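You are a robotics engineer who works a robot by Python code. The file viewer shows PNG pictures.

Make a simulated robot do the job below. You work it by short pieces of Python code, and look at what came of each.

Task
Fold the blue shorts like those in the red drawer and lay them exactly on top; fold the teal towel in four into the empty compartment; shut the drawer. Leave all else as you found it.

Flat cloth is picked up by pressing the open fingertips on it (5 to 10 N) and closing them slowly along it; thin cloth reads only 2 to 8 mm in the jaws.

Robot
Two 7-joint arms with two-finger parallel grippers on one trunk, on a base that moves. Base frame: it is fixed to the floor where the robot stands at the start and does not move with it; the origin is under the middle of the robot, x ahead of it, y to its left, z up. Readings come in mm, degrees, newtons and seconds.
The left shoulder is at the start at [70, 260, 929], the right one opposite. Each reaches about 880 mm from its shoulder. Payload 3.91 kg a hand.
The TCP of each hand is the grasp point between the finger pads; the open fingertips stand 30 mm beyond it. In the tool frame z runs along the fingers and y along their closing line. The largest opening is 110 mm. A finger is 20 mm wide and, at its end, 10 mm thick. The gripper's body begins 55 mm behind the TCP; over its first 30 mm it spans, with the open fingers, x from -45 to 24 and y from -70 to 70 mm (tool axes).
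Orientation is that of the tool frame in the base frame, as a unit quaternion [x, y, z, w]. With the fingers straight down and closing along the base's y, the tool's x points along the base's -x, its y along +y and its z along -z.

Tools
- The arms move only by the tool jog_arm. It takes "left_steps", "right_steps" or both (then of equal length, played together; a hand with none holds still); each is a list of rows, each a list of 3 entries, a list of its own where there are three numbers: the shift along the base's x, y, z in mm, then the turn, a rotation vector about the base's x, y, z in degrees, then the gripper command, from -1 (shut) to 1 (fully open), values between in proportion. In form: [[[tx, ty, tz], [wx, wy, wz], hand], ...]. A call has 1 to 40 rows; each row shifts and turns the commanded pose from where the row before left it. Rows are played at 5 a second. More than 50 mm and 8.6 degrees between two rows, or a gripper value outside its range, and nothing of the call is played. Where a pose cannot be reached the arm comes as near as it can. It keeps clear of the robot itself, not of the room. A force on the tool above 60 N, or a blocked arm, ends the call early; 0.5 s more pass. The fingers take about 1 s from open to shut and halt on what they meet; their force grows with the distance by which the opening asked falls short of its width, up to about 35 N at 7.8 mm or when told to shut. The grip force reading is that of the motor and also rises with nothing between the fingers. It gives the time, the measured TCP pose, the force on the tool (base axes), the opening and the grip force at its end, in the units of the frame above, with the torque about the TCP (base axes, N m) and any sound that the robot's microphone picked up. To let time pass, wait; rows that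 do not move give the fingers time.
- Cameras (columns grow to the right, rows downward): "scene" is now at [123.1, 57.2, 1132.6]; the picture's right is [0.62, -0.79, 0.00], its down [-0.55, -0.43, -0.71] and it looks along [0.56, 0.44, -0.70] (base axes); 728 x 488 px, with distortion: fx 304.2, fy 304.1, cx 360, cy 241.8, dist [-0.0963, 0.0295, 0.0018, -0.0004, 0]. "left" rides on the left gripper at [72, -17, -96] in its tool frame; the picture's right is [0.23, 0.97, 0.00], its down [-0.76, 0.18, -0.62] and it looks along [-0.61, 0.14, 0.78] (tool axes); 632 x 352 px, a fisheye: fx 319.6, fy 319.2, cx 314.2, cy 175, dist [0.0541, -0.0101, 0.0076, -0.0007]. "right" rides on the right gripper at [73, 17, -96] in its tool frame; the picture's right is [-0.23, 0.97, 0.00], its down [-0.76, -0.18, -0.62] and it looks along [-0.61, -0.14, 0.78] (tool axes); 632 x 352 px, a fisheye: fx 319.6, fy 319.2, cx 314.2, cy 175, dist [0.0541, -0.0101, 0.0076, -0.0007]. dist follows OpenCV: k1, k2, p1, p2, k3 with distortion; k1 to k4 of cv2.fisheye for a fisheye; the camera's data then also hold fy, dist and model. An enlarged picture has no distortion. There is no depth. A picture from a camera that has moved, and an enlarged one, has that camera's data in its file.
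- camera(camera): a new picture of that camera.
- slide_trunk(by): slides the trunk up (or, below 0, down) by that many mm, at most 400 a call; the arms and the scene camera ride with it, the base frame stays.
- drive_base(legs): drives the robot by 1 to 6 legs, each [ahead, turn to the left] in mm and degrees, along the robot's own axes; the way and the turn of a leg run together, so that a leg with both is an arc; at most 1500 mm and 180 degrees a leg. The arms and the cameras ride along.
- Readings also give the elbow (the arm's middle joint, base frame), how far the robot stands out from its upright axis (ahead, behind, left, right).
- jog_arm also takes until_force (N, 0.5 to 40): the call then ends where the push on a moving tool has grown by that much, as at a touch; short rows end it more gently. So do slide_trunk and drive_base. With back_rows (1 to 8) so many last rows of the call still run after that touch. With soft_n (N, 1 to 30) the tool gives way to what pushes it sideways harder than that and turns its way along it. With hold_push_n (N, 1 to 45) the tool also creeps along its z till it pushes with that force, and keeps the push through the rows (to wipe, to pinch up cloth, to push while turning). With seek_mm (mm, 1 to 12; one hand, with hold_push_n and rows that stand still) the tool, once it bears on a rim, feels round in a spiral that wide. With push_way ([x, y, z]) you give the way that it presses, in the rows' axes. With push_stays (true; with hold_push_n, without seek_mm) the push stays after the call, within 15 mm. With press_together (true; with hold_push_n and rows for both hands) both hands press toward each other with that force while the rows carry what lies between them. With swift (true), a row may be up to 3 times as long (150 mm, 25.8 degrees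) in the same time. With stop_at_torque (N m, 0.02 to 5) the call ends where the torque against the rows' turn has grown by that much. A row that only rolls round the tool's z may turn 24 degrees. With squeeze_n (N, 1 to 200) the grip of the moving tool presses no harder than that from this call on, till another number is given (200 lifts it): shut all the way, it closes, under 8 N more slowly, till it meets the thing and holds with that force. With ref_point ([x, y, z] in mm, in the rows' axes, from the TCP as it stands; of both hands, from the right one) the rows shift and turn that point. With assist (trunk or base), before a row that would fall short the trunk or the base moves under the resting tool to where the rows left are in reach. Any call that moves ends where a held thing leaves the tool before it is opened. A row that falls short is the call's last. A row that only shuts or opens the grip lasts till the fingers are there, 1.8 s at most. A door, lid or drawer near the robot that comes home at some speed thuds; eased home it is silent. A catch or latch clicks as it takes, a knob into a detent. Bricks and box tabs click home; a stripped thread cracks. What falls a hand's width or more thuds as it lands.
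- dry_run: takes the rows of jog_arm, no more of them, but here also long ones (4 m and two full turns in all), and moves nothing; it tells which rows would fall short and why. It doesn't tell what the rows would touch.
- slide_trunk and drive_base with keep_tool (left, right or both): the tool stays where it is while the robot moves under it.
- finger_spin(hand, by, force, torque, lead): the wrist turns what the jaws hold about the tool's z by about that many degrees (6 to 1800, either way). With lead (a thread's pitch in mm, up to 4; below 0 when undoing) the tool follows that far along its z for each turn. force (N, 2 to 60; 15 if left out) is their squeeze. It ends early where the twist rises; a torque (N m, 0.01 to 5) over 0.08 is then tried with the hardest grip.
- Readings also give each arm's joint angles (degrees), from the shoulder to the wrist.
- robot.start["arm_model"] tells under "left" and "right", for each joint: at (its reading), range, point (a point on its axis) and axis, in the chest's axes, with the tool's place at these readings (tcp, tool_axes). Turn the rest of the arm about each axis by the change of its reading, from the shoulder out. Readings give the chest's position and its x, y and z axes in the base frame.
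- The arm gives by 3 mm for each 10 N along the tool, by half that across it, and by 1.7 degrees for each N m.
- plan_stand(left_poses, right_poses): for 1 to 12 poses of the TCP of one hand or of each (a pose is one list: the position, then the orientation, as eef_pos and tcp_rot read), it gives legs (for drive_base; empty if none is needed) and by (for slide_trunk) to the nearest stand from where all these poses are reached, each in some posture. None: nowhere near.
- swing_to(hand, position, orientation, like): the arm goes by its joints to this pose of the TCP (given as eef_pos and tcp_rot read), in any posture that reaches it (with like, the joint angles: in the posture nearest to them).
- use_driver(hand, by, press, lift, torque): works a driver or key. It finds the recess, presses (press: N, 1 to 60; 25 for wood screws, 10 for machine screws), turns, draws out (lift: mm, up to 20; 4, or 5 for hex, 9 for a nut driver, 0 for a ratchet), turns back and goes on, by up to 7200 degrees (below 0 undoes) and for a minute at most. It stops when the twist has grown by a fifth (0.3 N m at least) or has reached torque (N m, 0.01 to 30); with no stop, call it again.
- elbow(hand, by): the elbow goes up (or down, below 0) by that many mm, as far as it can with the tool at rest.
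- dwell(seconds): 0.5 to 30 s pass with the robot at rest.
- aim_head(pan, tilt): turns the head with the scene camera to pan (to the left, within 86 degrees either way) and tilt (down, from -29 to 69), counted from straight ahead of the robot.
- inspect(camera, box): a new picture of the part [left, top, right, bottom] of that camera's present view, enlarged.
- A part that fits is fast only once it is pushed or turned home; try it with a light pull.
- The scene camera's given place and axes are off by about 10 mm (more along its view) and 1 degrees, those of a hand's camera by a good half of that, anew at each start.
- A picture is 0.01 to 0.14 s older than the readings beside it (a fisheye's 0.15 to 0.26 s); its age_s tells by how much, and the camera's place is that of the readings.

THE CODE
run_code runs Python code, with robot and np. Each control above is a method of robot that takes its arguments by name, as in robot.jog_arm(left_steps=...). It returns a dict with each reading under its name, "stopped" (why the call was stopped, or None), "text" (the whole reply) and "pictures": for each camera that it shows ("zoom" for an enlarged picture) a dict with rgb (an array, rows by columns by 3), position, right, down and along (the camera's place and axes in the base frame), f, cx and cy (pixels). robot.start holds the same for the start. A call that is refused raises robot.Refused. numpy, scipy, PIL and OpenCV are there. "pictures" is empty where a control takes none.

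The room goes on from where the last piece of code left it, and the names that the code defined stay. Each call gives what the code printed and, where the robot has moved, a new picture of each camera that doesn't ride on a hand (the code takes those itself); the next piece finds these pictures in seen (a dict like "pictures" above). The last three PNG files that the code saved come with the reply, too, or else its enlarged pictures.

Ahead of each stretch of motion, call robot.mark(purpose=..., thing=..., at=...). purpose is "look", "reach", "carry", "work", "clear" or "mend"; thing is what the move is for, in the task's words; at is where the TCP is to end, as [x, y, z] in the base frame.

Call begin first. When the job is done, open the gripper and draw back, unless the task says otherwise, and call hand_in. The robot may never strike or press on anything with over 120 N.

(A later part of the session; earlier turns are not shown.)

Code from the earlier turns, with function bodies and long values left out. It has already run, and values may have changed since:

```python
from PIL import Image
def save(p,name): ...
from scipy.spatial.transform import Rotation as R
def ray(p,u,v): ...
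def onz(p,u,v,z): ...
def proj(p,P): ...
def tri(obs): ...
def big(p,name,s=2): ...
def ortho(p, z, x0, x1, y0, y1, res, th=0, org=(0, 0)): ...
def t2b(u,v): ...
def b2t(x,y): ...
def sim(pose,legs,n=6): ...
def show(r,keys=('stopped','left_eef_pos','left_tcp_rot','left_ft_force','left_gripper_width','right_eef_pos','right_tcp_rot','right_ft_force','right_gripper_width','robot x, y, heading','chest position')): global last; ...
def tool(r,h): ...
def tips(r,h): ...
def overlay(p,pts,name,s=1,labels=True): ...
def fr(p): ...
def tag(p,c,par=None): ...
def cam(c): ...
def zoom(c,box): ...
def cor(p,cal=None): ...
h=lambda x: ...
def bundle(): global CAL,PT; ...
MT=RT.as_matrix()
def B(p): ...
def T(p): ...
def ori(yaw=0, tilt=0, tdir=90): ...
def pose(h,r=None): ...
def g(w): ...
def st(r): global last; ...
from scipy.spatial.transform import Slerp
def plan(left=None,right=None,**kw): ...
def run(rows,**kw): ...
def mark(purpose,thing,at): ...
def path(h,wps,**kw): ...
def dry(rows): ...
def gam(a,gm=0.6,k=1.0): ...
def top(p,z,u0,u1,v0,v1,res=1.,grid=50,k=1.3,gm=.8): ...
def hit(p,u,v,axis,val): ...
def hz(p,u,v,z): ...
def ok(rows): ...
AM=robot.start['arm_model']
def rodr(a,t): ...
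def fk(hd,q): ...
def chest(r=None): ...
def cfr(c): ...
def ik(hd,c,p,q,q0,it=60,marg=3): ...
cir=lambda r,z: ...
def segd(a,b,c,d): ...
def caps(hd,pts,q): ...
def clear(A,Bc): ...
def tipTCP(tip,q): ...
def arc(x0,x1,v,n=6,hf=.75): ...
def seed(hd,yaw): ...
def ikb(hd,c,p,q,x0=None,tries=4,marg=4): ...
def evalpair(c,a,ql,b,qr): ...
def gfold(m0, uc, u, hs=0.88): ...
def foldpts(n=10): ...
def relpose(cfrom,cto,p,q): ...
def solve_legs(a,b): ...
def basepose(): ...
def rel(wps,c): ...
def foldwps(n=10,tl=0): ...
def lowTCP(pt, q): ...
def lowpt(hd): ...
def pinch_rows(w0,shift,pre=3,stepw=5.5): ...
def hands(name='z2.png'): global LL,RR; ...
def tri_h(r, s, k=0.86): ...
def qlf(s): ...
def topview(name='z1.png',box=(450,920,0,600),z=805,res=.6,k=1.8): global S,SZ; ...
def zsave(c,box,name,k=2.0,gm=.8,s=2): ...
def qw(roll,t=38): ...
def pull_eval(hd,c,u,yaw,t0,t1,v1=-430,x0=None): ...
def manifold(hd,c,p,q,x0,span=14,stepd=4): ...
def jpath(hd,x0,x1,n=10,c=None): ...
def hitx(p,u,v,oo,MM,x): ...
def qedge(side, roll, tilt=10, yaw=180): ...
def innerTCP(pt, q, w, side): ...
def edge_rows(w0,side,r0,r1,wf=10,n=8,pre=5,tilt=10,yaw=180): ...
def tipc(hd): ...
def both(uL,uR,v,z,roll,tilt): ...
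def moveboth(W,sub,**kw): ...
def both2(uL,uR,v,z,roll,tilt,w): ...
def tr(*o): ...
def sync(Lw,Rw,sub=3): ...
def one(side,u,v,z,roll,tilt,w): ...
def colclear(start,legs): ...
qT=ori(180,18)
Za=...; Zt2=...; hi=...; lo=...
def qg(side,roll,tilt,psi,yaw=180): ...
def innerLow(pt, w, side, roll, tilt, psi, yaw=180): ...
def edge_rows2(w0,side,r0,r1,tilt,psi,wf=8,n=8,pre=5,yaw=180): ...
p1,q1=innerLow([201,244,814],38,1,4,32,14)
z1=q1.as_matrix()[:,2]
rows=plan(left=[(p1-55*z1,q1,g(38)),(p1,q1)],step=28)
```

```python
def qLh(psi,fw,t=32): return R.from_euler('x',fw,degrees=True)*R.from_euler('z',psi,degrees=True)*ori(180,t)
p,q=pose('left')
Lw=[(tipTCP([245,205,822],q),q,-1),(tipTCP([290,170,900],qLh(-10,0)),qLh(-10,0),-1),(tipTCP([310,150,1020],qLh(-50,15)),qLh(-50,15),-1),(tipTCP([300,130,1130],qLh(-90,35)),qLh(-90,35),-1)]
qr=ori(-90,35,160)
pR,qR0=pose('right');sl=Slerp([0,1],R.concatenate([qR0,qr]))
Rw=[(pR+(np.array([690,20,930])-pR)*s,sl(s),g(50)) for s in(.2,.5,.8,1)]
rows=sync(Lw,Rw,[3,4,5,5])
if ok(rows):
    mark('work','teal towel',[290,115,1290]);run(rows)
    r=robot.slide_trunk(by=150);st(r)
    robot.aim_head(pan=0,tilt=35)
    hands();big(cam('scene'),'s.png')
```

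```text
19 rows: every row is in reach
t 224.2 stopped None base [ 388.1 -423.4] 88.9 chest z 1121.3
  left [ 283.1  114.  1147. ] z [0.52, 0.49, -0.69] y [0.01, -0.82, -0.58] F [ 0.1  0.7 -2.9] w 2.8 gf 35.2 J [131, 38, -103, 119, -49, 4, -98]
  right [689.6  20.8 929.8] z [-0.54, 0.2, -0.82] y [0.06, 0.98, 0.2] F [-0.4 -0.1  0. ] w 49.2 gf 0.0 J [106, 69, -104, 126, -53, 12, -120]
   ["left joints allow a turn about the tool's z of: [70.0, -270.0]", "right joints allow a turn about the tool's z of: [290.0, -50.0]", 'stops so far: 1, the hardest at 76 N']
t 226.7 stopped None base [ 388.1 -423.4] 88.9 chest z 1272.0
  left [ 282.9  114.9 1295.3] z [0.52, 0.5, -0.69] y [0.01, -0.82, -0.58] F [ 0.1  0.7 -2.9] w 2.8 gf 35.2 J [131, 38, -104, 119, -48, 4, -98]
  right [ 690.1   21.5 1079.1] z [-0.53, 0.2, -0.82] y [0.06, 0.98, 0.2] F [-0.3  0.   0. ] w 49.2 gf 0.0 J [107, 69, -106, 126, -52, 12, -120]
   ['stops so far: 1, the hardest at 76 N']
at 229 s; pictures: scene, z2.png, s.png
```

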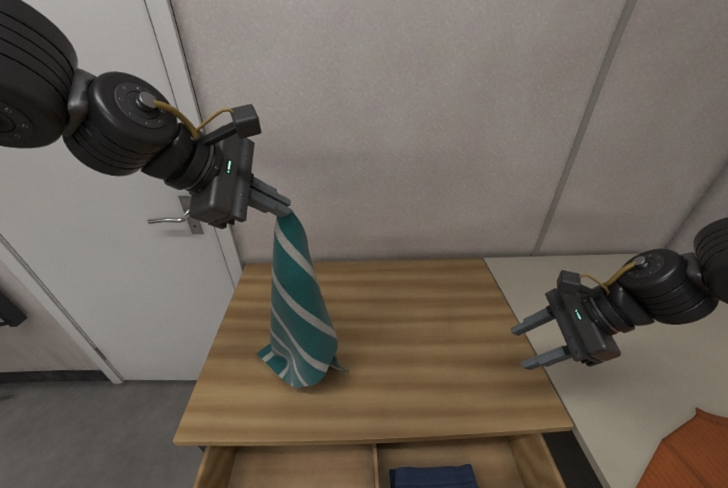

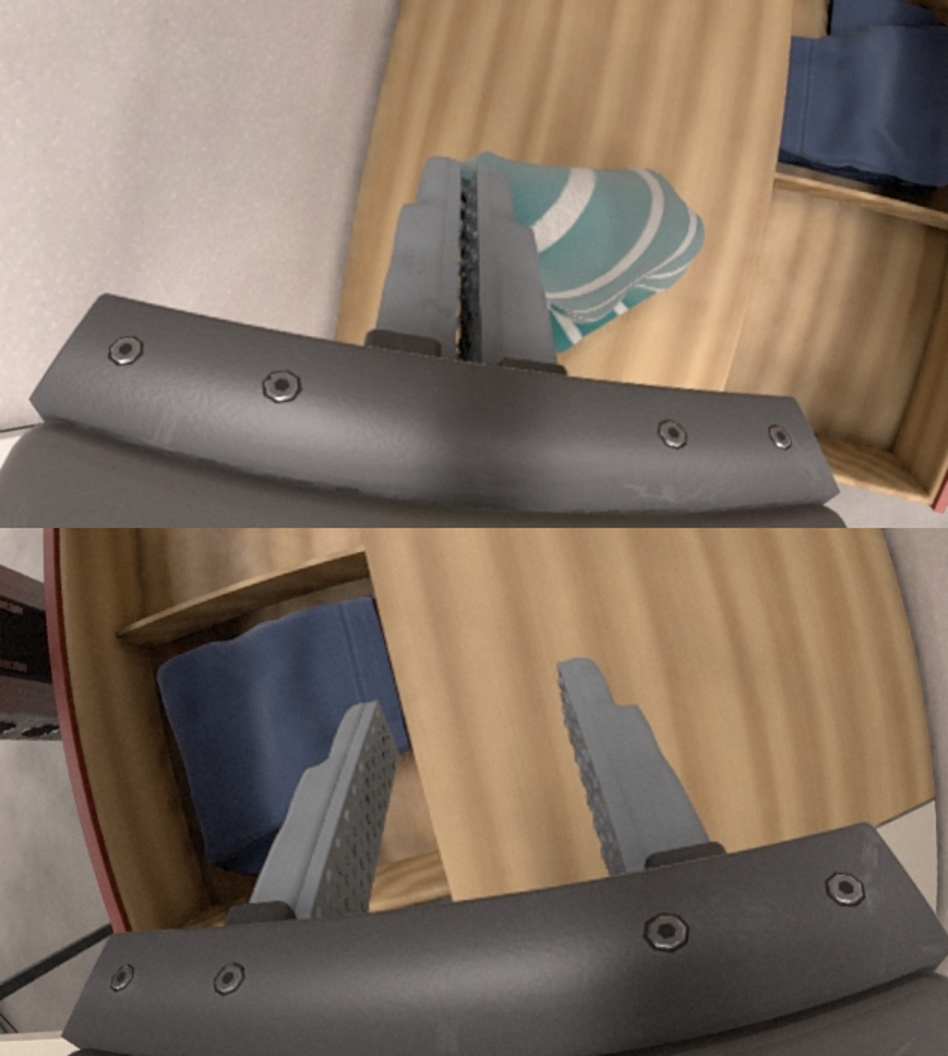

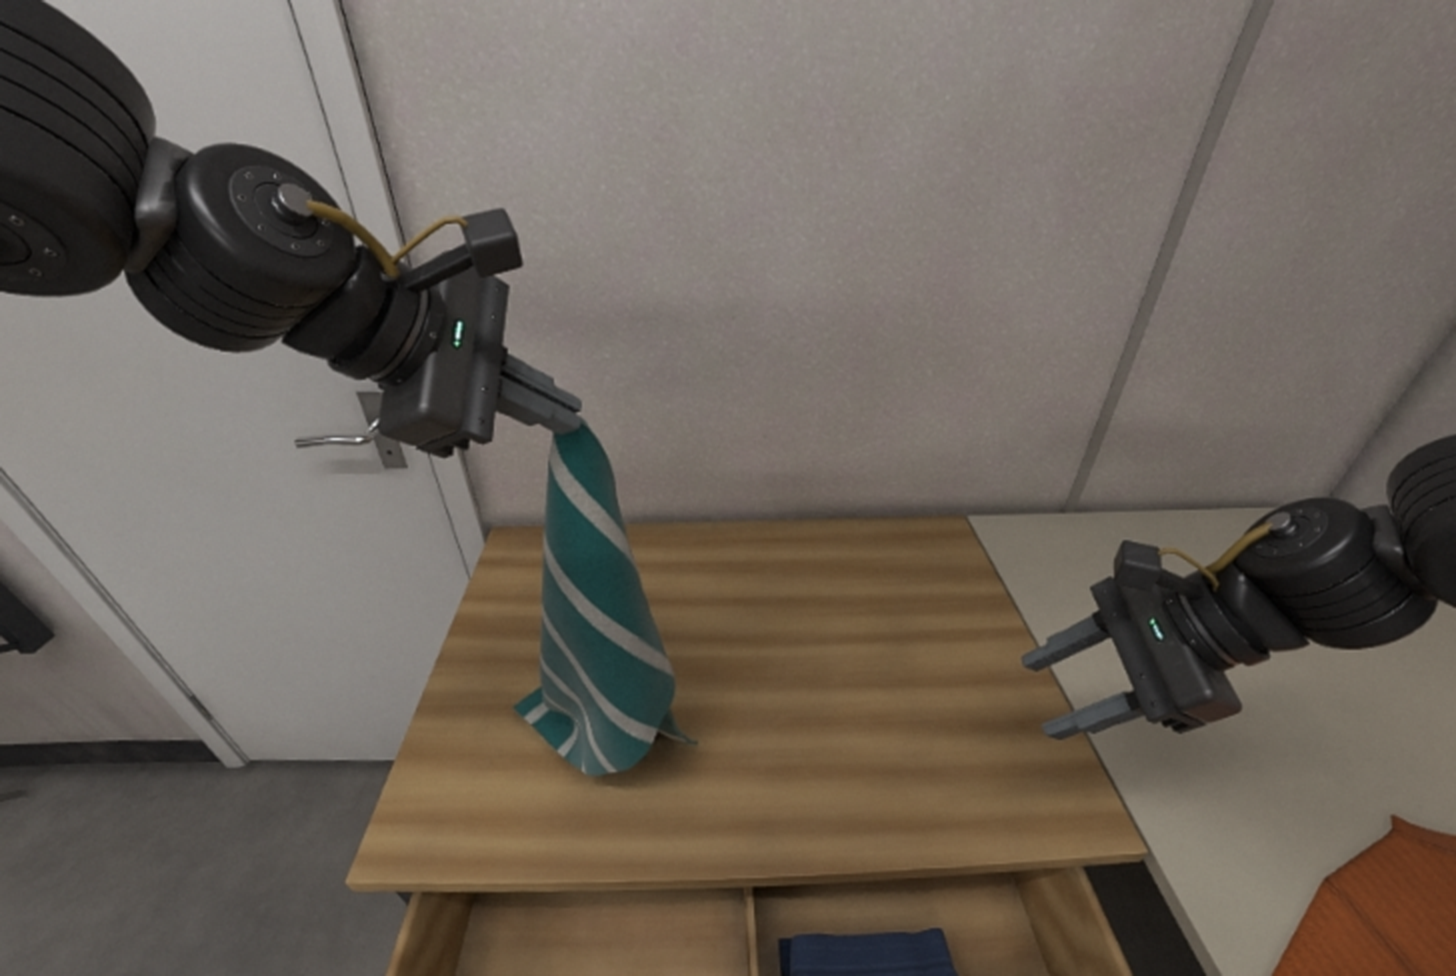

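```python
import inspect as _i
S=cam('scene');Image.fromarray(gam(S['rgb'],.8,1.3)).resize((1456,976),Image.BICUBIC).save('z0.png')
Z1=zsave('scene',[170,130,450,420],'z1.png',k=1.6)
hands()
print(S['position'],T(S['position']))
print(Z1['rgb'].shape)
```

```text
[ 977.7   18.5 1491.6] [ 391.1 -271.1 1491.6]
(485, 728, 3)
at 230 s; pictures: z0.png, z1.png, z2.png
```

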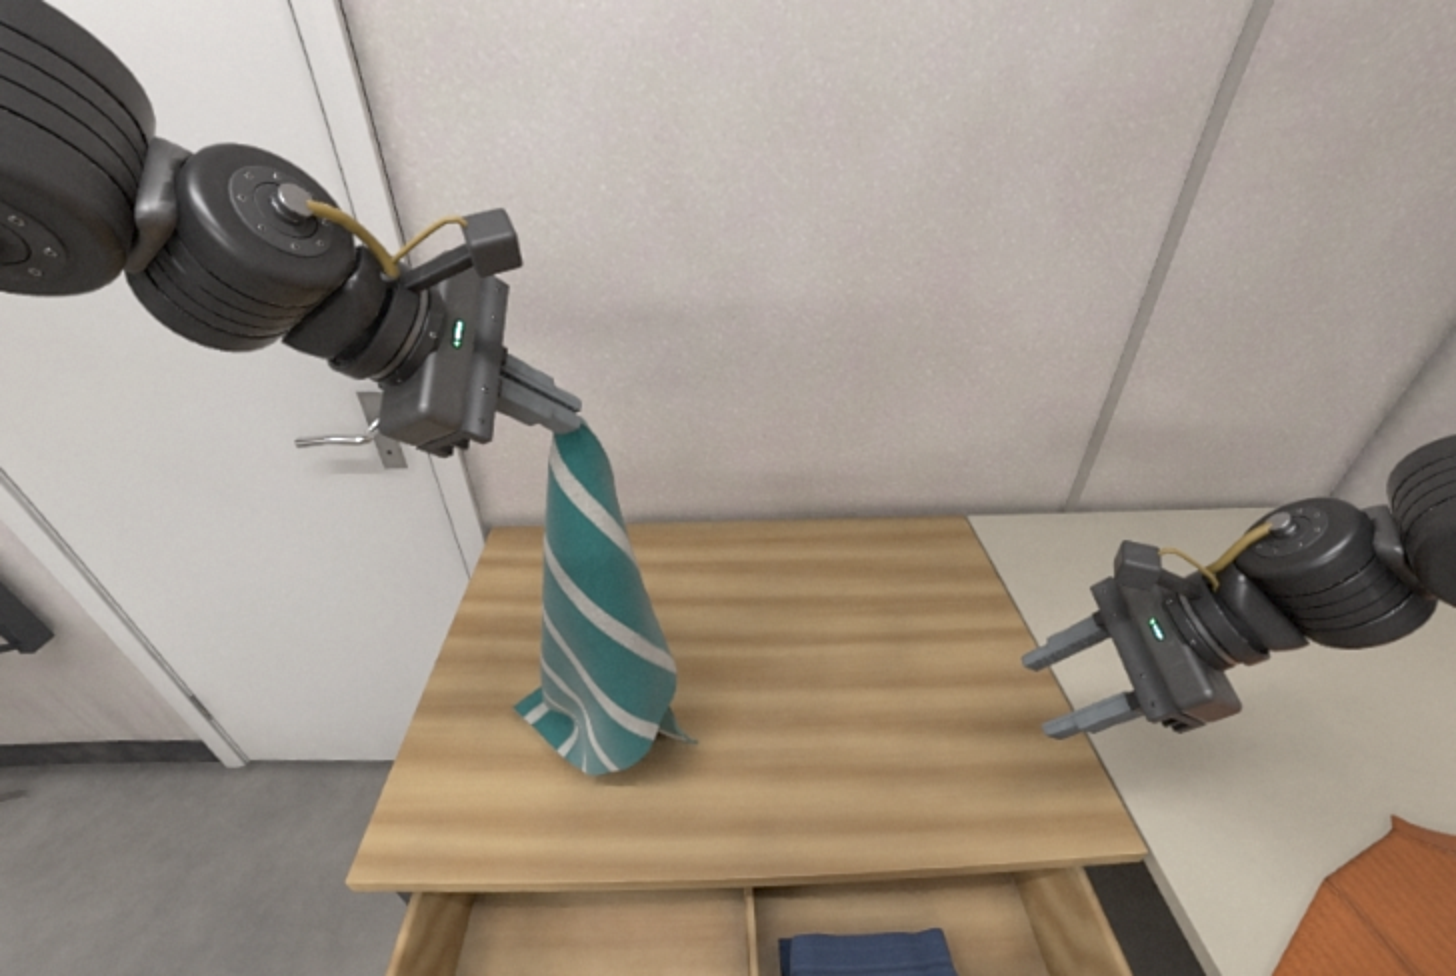

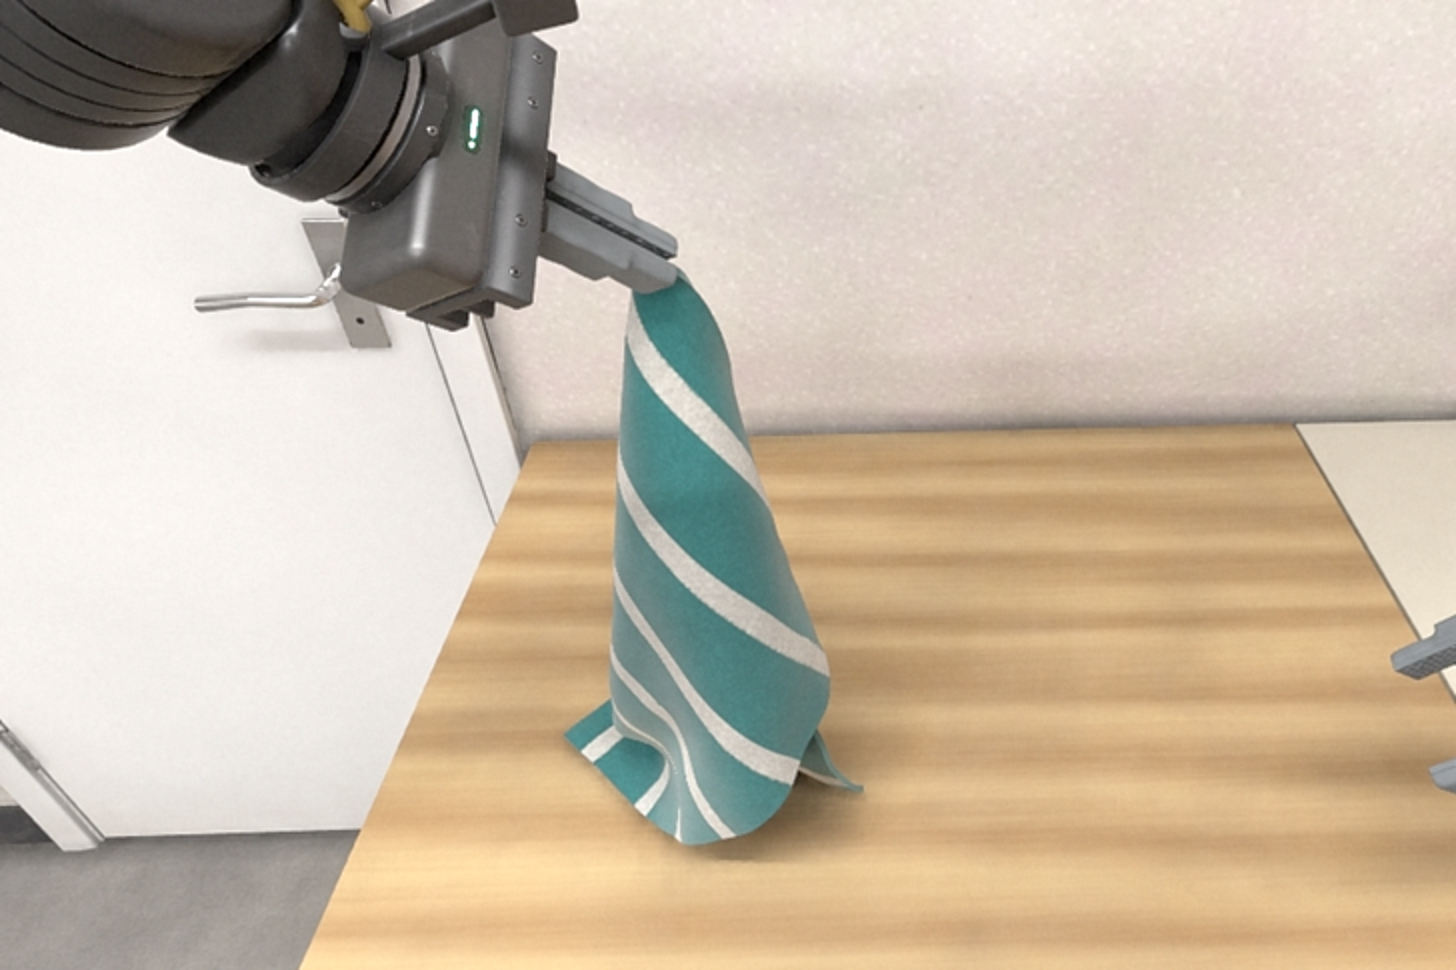

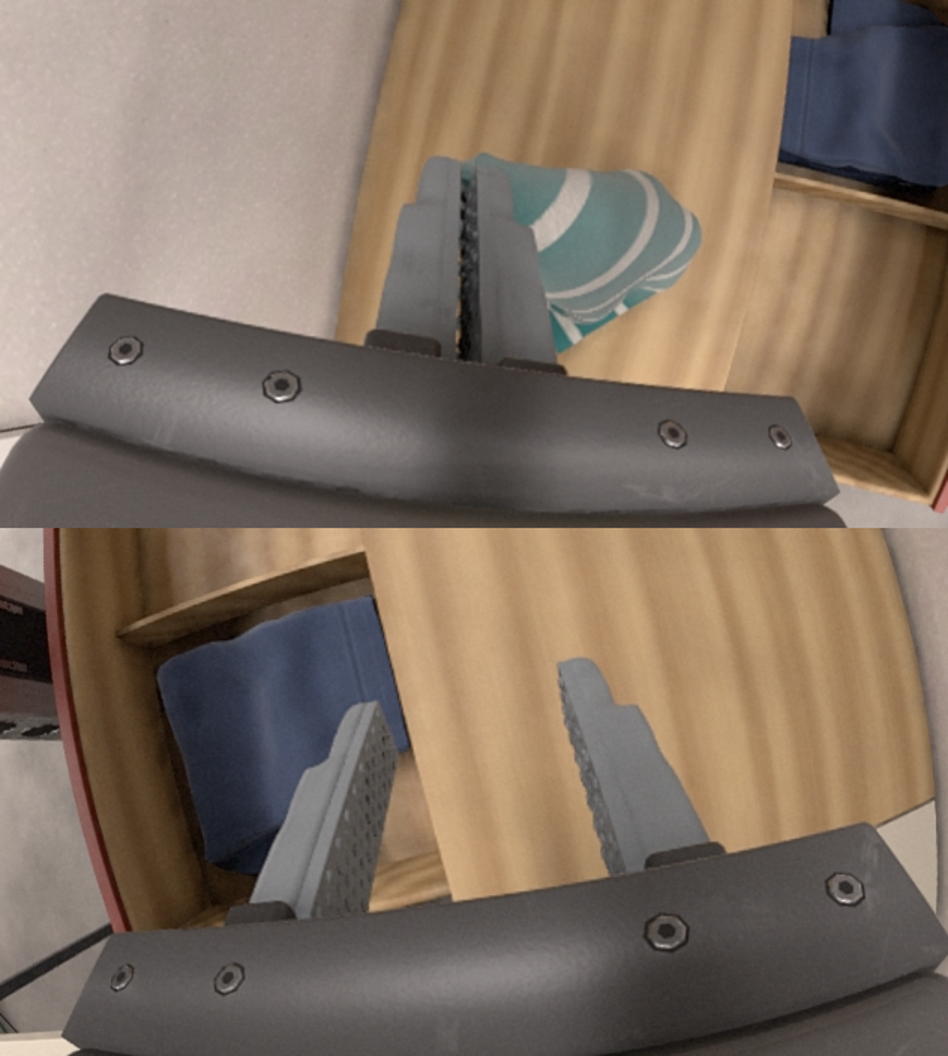

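```python
Z2=zsave('scene',[300,320,375,395],'z1.png',k=1.6)
Z3=zsave('scene',[240,300,360,400],'z0.png',k=1.6)
tip=np.array([299,130,1274])
for z in range(800,1100,30):
    p=hz(Z1,h(862),h(790),z);c=hz(Z1,h(565),h(738),z);f=hz(Z1,h(700),h(846),z)
    print(z,np.round(p),round(np.linalg.norm(p-tip)),np.round(c),round(np.linalg.norm(c-tip)),np.round(f),round(np.linalg.norm(f-tip)))
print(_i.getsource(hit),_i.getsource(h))
```

```text
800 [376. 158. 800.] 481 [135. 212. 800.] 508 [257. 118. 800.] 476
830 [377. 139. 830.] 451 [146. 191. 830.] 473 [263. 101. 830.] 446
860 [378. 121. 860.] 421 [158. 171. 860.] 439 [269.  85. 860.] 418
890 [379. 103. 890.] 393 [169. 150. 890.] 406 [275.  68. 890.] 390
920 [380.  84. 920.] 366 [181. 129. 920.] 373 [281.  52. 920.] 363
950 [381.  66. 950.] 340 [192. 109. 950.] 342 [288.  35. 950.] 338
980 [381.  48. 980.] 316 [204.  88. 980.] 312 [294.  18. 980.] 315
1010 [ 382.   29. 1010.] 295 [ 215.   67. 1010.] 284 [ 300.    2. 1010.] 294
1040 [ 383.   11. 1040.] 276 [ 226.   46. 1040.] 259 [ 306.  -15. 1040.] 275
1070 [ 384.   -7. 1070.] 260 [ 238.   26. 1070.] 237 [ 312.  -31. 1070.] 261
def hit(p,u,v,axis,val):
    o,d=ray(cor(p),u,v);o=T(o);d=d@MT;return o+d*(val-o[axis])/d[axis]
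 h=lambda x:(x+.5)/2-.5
at 230 s; pictures: z1.png, z0.png
```

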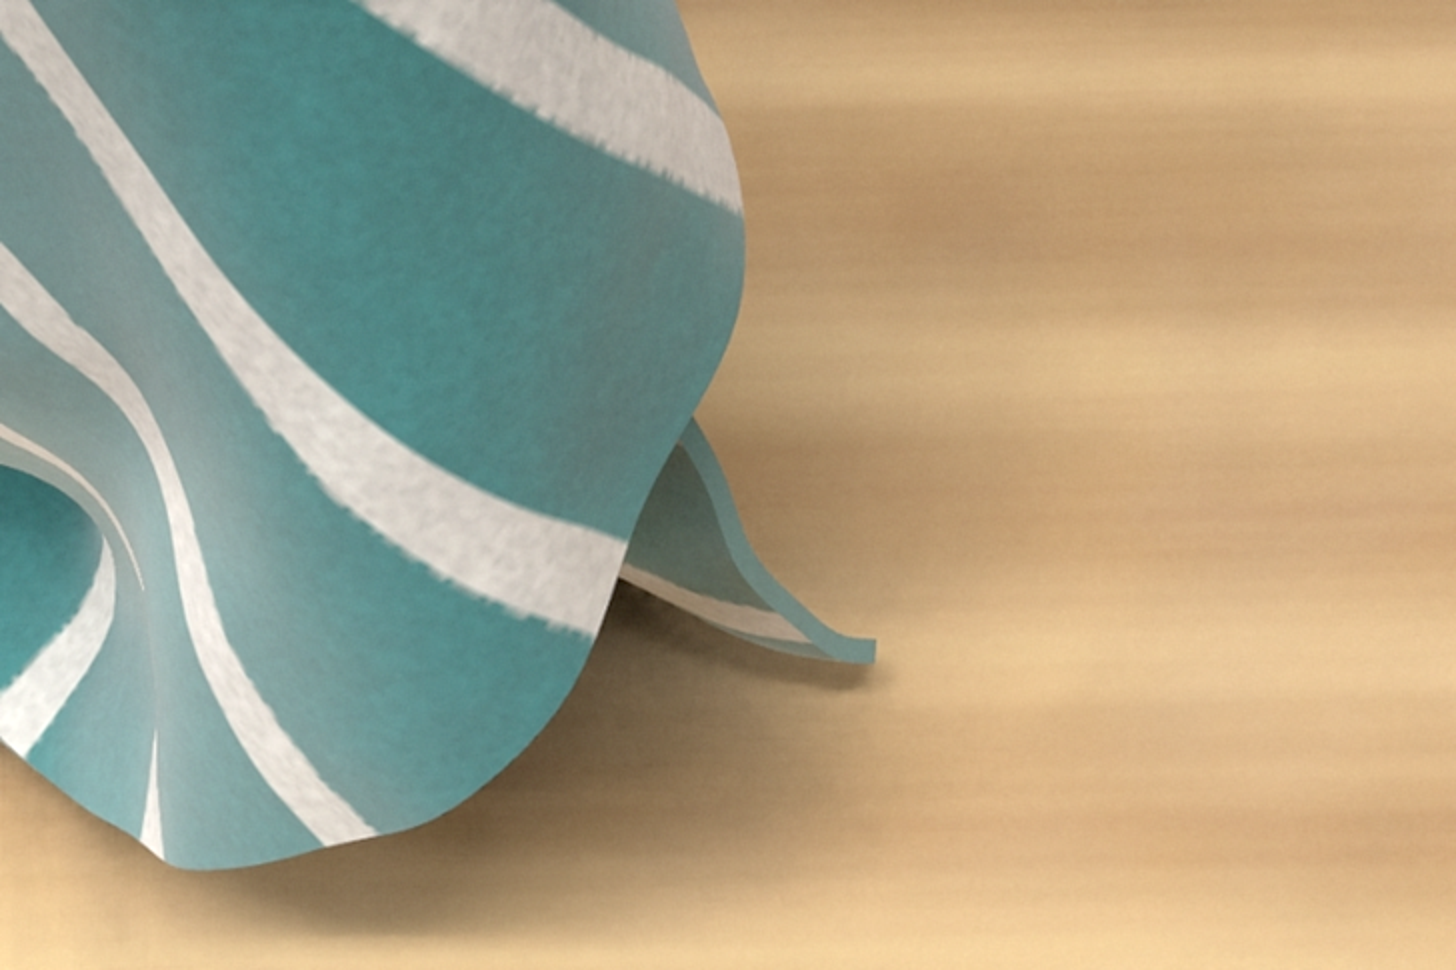

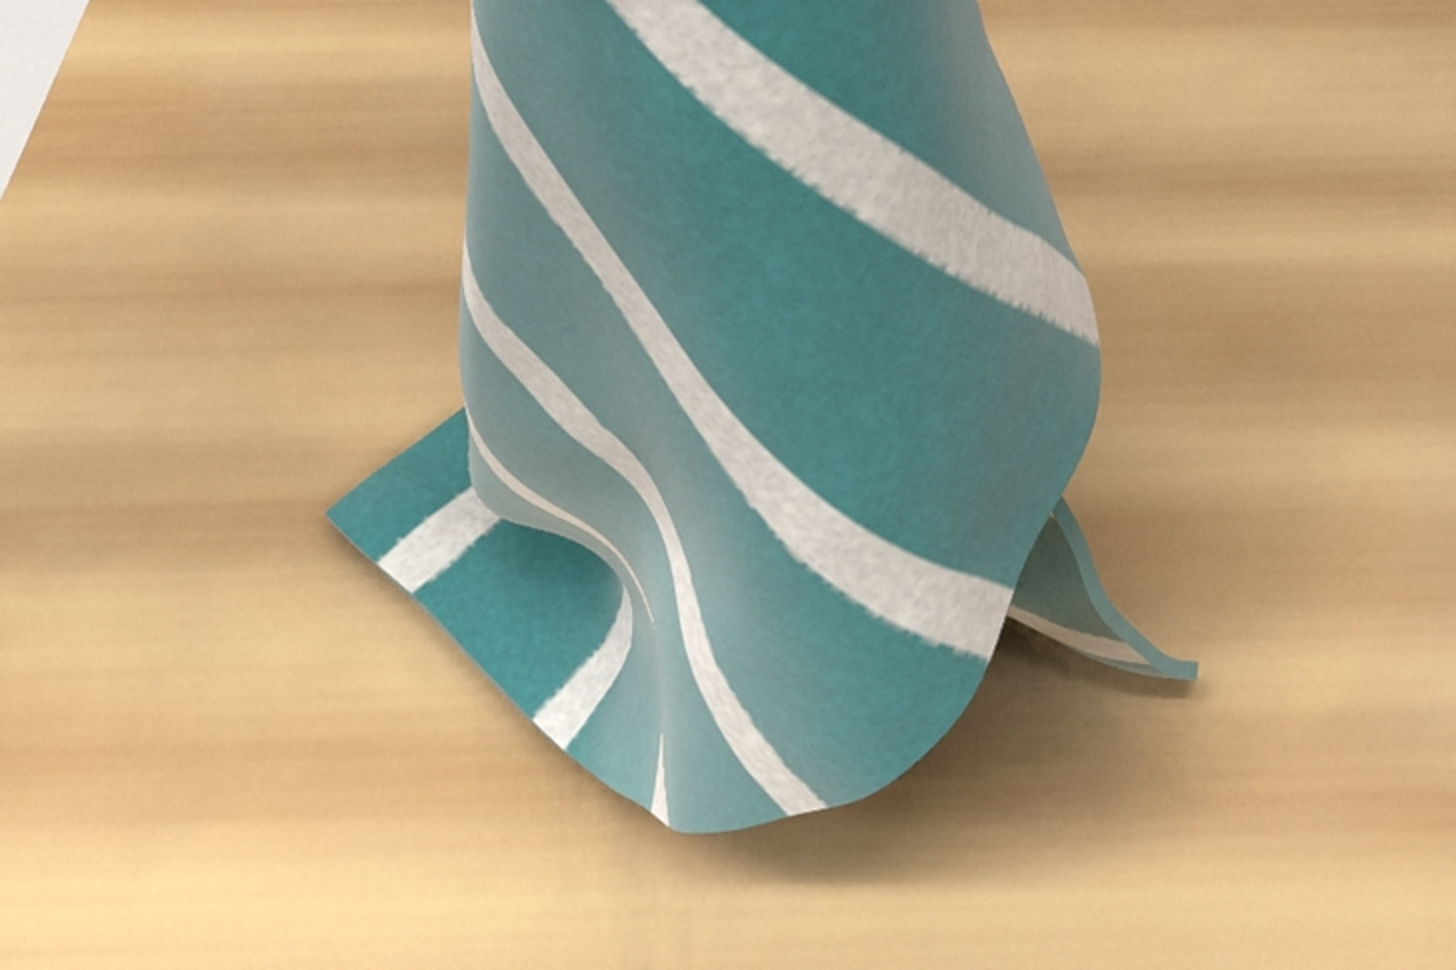

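```python
for nm in ('left','right'):
    print(nm,[ (j['range'] if isinstance(j,dict) else j) for j in (robot.start['arm_model'][nm]['joints'] if 'joints' in robot.start['arm_model'][nm] else [])])
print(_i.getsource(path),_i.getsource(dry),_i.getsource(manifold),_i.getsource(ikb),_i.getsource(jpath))
q=ori(-90,58,195)
rows=plan(right=[(np.array([540,235,1105.]),q,g(49))])
print(len(rows['right_steps']),dry(rows)['text'])
```

```text
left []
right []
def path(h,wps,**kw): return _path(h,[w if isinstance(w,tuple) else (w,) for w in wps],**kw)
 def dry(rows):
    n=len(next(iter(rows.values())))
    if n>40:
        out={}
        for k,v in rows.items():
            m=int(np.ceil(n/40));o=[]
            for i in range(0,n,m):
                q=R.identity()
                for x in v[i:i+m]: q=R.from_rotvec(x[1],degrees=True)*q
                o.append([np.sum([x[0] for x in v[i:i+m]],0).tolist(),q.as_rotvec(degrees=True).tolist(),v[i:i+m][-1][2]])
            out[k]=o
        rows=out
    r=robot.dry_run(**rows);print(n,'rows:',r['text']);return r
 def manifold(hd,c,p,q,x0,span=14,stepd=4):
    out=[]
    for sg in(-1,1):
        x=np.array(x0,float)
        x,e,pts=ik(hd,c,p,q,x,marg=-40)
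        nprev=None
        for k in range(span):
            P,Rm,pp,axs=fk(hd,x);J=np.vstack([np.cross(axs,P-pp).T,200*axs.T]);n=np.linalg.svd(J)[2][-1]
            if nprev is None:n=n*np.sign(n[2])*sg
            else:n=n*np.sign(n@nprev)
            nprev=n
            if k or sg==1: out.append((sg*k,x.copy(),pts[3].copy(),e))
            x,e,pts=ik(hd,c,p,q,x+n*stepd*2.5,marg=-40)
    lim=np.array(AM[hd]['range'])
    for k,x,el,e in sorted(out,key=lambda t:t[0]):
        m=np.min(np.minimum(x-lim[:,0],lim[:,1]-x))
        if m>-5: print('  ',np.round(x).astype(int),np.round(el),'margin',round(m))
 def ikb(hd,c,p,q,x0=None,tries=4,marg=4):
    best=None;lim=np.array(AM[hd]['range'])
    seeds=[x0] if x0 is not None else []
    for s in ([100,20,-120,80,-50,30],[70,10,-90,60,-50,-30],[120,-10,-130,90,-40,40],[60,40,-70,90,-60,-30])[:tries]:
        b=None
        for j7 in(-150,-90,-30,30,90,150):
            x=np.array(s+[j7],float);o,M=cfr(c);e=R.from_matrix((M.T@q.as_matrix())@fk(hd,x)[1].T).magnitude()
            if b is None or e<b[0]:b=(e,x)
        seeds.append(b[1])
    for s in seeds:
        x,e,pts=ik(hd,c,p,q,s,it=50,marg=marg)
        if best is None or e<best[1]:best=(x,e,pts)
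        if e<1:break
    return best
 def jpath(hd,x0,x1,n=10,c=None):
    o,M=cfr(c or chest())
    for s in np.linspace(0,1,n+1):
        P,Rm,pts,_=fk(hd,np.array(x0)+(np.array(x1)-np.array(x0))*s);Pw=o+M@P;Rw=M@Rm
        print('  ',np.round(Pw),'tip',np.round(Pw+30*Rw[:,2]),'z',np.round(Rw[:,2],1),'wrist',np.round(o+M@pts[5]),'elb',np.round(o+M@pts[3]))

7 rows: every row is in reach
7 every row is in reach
at 230 s; pictures: scene
```

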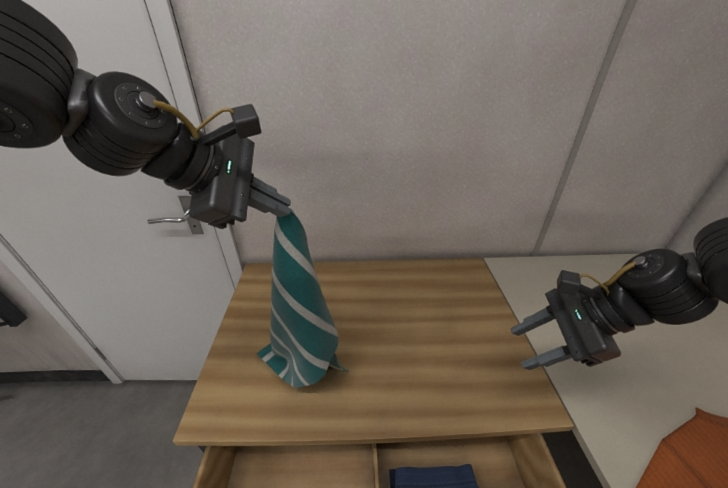

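```python
print(AM['left']['range'],AM['right']['range'])
q=ori(-78,58,192)
mark('reach','teal towel',[535,215,1090])
r=run(plan(right=[(np.array([535,215,1090.]),q,g(49))]))
hands()
Zr=zsave('right',[170,0,470,200],'z1.png',k=1.6)
```

```text
[[-66.0, 170.0], [-23.0, 147.0], [-147.0, 147.0], [2.0, 144.0], [-84.0, 84.0], [-115.0, 115.0], [-172.0, 172.0]] [[-66.0, 170.0], [-23.0, 147.0], [-147.0, 147.0], [2.0, 144.0], [-84.0, 84.0], [-115.0, 115.0], [-172.0, 172.0]]
t 232.4 stopped None base [ 388.1 -423.4] 88.9 chest z 1272.1
  left [ 283.  115. 1296.] z [0.52, 0.49, -0.69] y [0.01, -0.82, -0.58] F [ 0.1  0.6 -3.1] w 2.8 gf 35.0 J [131, 38, -104, 119, -48, 4, -98]
  right [ 534.6  215.2 1090.4] z [-0.83, -0.18, -0.53] y [-0.21, 0.98, -0.0] F [-0.7 -1.4 -0.6] w 49.2 gf 0.1 J [94, 27, -106, 61, -40, 60, -133]
   ["right joints allow a turn about the tool's z of: [340.0, -90.0]", 'stops so far: 1, the hardest at 76 N']
at 232 s; pictures: scene, z2.png, z1.png
```

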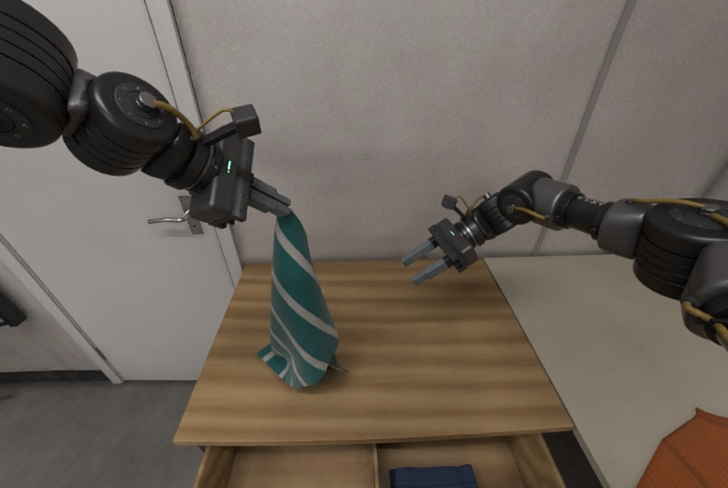

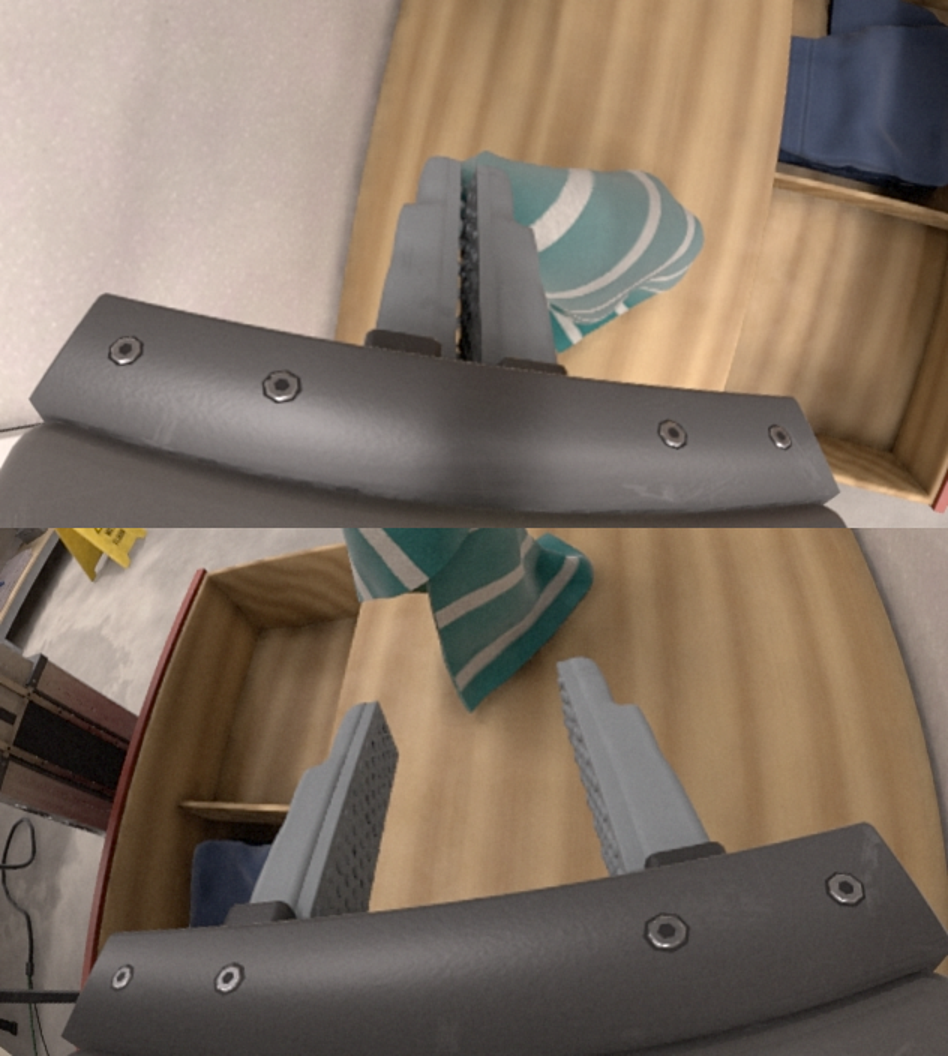

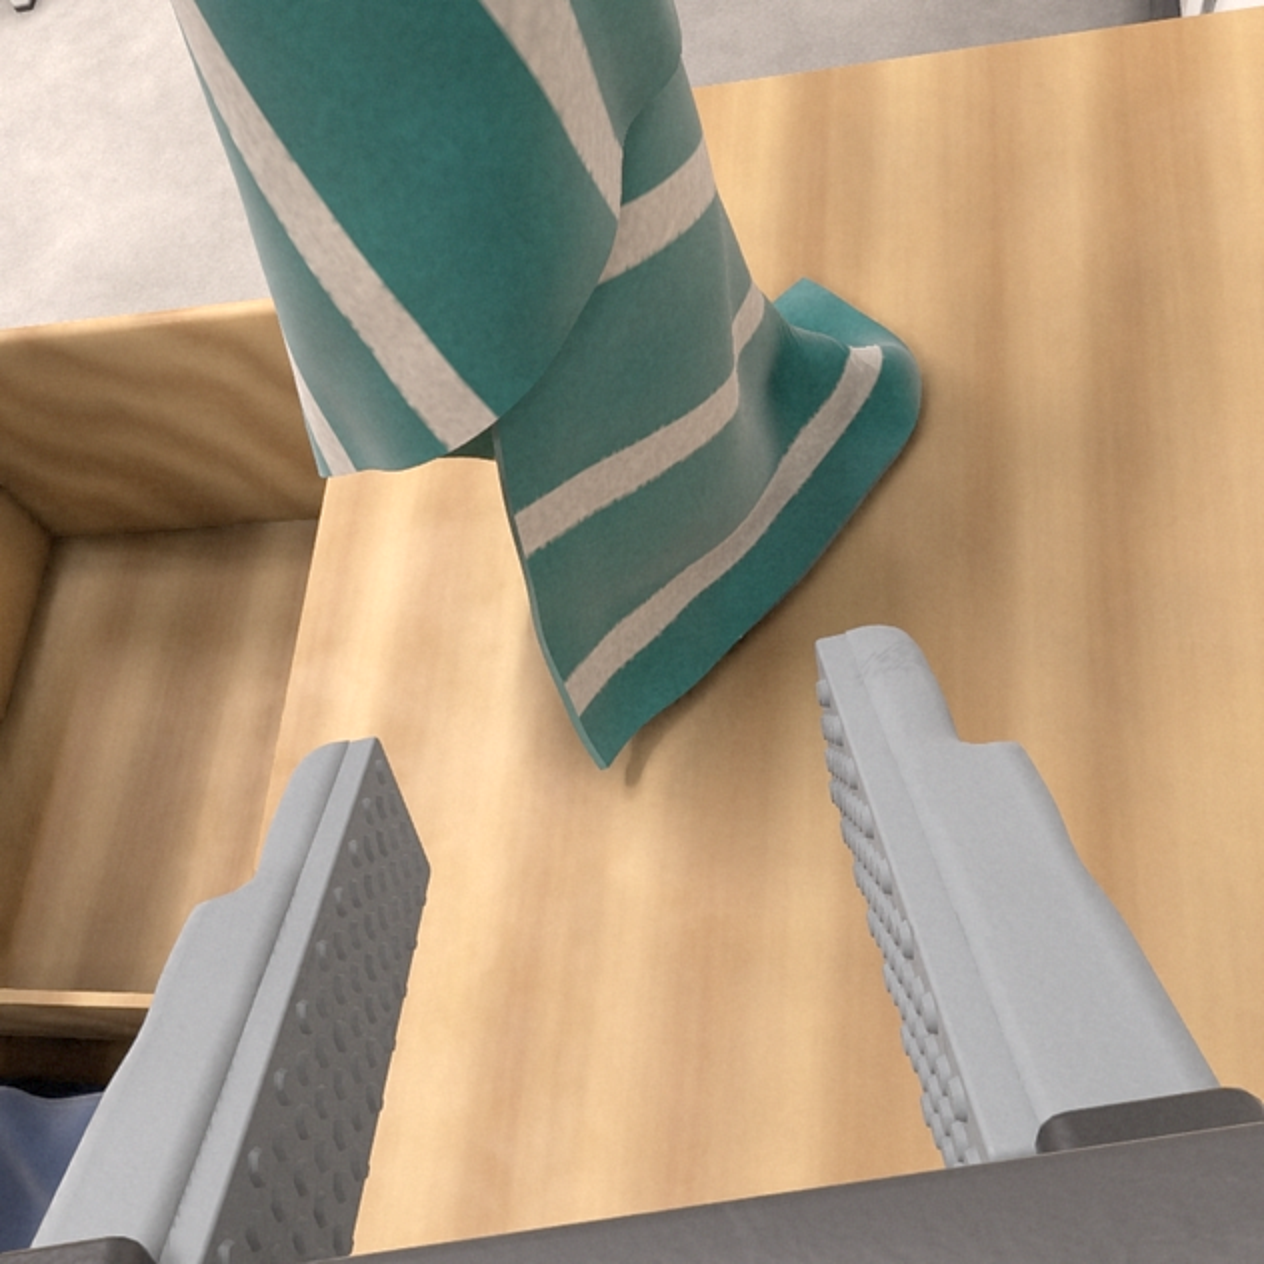

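```python
for box in ([200,-80,460,60],[200,0,460,30]):
    try:
        Zr2=zsave('right',box,'z0.png',k=1.6);print(box,Zr2['rgb'].shape);break
    except Exception as e: print(box,e)
print('B',tr((Zr,606,768),(Z1,862,790)))
print('C',tr((Zr,805,279),(Z1,565,738)))
print('s2',tr((Zr,497,419),(Z1,829,678)))
```

```text
[200, -80, 460, 60] -80 is not a number from 0 to 352
[200, 0, 460, 30] (632, 632, 3)
B (array([376.7, 147.6, 815.8]), array([0.7, 0.7]))
C (array([134.8, 212. , 801.1]), array([0.8, 0.8]))
s2 (array([355.7, 143.1, 961.4]), array([4.6, 4.6]))
at 232 s; pictures: z0.png
```

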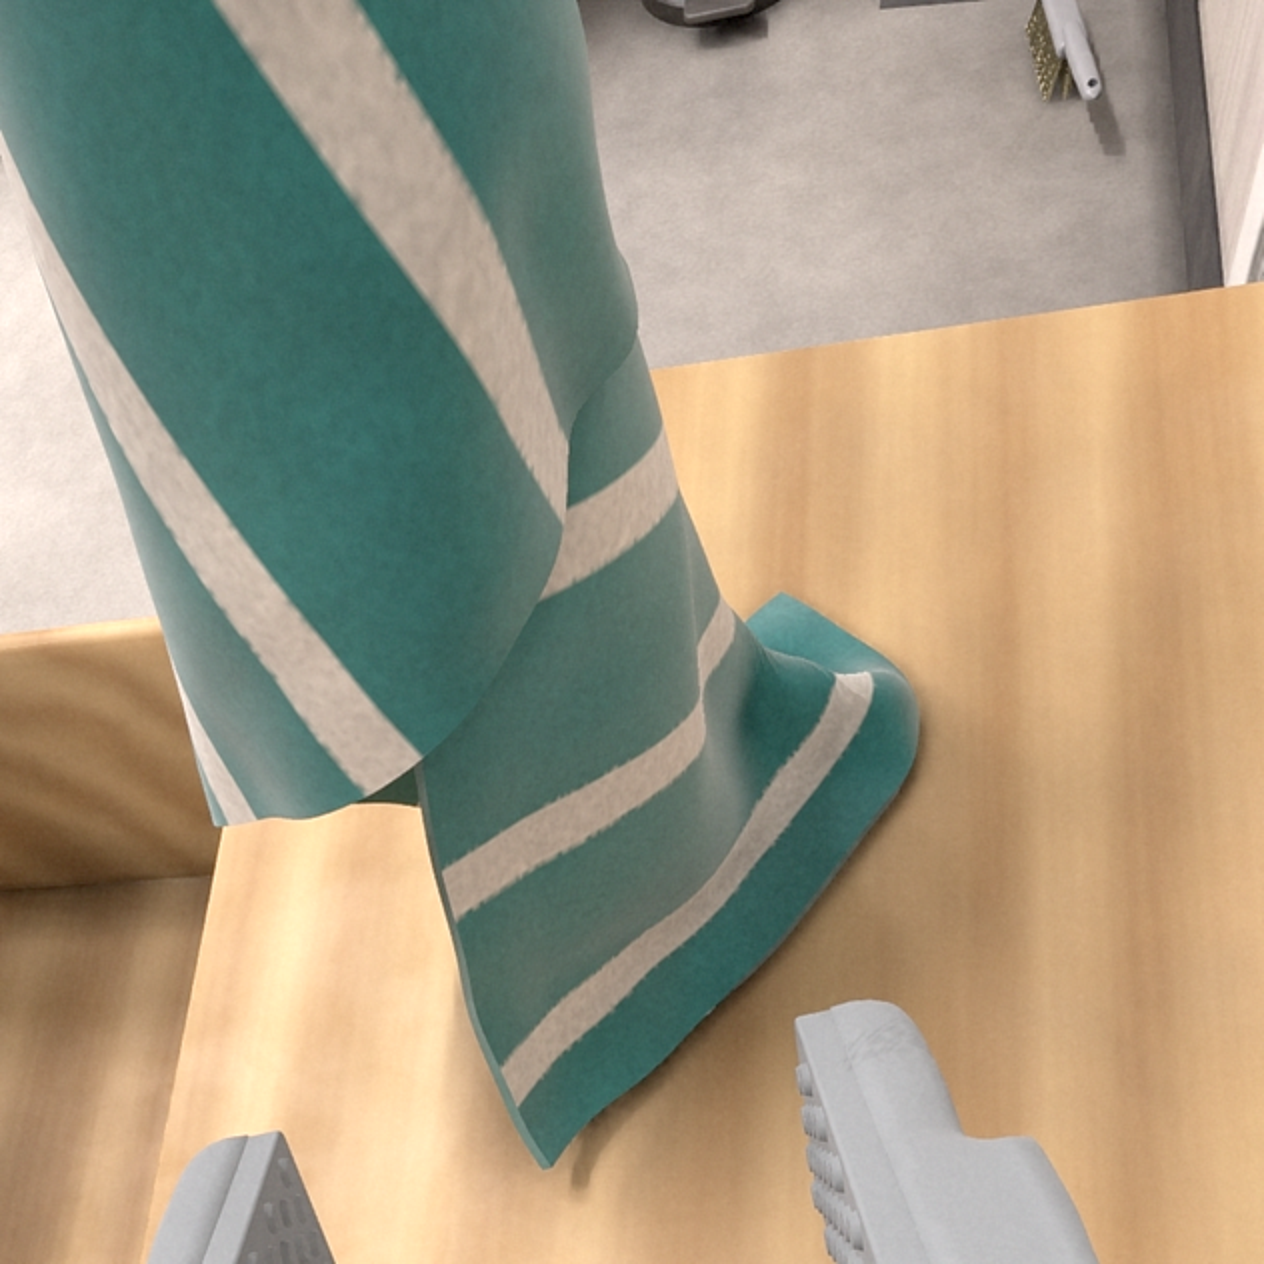

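```python
for px in [(606,768),(660,708),(740,640),(800,580),(880,485),(918,420),(915,365),(870,322),(805,279)]:
    print(px,np.round(hz(Zr,h(px[0]),h(px[1]),803)))
qa=qLh(-90,15,26);qb=qLh(-90,0,20)
Lw=[(tipTCP([278,35,1205],qa),qa,-1),(tipTCP([258,-55,1085],qb),qb,-1)]
pR,qR=innerLow([365,135,900],45,1,4,10,55)
p0,q0=pose('right')
from scipy.spatial.transform import Slerp
qm=Slerp([0,1],R.concatenate([q0,qR]))(.5)
Rw=[(np.array([470,195,1020.]),qm,g(45)),(pR,qR,g(45))]
rows=sync(Lw,Rw,[4,5]);print(pR);ok(rows)
for hd,w in(('left',Lw),('right',Rw)):
    x=np.array(last[hd+'_joint angles'])
    for p,q,_ in w:
        x,e,pts=ikb(hd,chest(),p,q,x);print(hd,np.round(x),round(e,1),np.round(pts[3]))
```

```text
(606, 768) [371. 144. 803.]
(660, 708) [345. 164. 803.]
(740, 640) [316. 193. 803.]
(800, 580) [290. 216. 803.]
(880, 485) [247. 246. 803.]
(918, 420) [216. 260. 803.]
(915, 365) [188. 259. 803.]
(870, 322) [163. 241. 803.]
(805, 279) [136. 213. 803.]
[375.3 157.8 929.6]
9 rows: every row is in reach
left [ 131.   39. -104.  129.  -53.   16.  -83.] 0.0 [ -82. -103. 1472.]
left [ 141.   25. -143.  140.  -21.    9.  -77.] 2.8 [  -6. -102. 1528.]
right [  91.   22. -100.   76.  -51.   23. -106.] 0.4 [ 772.    3. 1275.]
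right [  88.   -2. -105.   66.  -65.    5.  -77.] 0.0 [ 615.   21. 1248.]
at 232 s; pictures: scene
```

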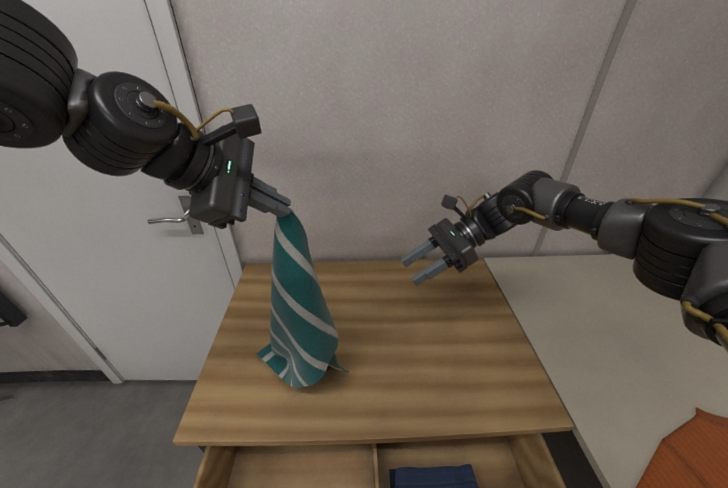

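```python
qa=qLh(-90,14,22);qb=qLh(-90,-8,10)
Lw=[(tipTCP([280,40,1190],qa),qa,-1),(tipTCP([260,-45,1055],qb),qb,-1)]
Rw=[(np.array([475,190,1010.]),qm,g(45)),(pR+[8,0,-10],qR,g(45))]
rows=sync(Lw,Rw,[5,6])
for hd,w in(('left',Lw),('right',Rw)):
    x=np.array(last[hd+'_joint angles'])
    for p,q,_ in w:
        x,e,pts=ikb(hd,chest(),p,q,x);print(hd,np.round(x),round(e,1),np.round(pts[3]))
if ok(rows):
    mark('reach','teal towel',Rw[-1][0]);r=run(rows)
    hands();topview('z1.png',box=(40,520,-60,340),z=803,res=.45)
```

```text
left [ 131.   36. -105.  127.  -55.   15.  -82.] 0.0 [ -61.  -91. 1478.]
left [ 118.   28. -113.  131.  -55.   18.  -74.] 0.0 [ -17.  -32. 1424.]
right [  90.   23. -100.   78.  -51.   21. -107.] 0.4 [ 779.    1. 1269.]
right [  87.   -1. -105.   66.  -64.    5.  -77.] 0.0 [ 622.   21. 1241.]
11 rows: every row is in reach
t 235.9 stopped None base [ 388.1 -423.4] 88.9 chest z 1271.6
  left [ 253.9  -40.3 1084.9] z [0.17, -0.14, -0.98] y [-0.0, -0.99, 0.14] F [ 0.1  0.2 -0.9] w 2.8 gf 35.1 J [118, 28, -113, 131, -55, 18, -74]
  right [383.5 157.6 920.2] z [-0.19, 0.05, -0.98] y [0.57, 0.82, -0.07] F [-0.3  0.2  0.2] w 46.2 gf 0.0 J [88, -1, -108, 68, -61, 6, -75]
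   ["left joints allow a turn about the tool's z of: [90.0, -240.0]", "right joints allow a turn about the tool's z of: [260.0, -120.0]", 'stops so far: 1, the hardest at 76 N']
at 237 s; pictures: scene, z2.png, z1.png
```

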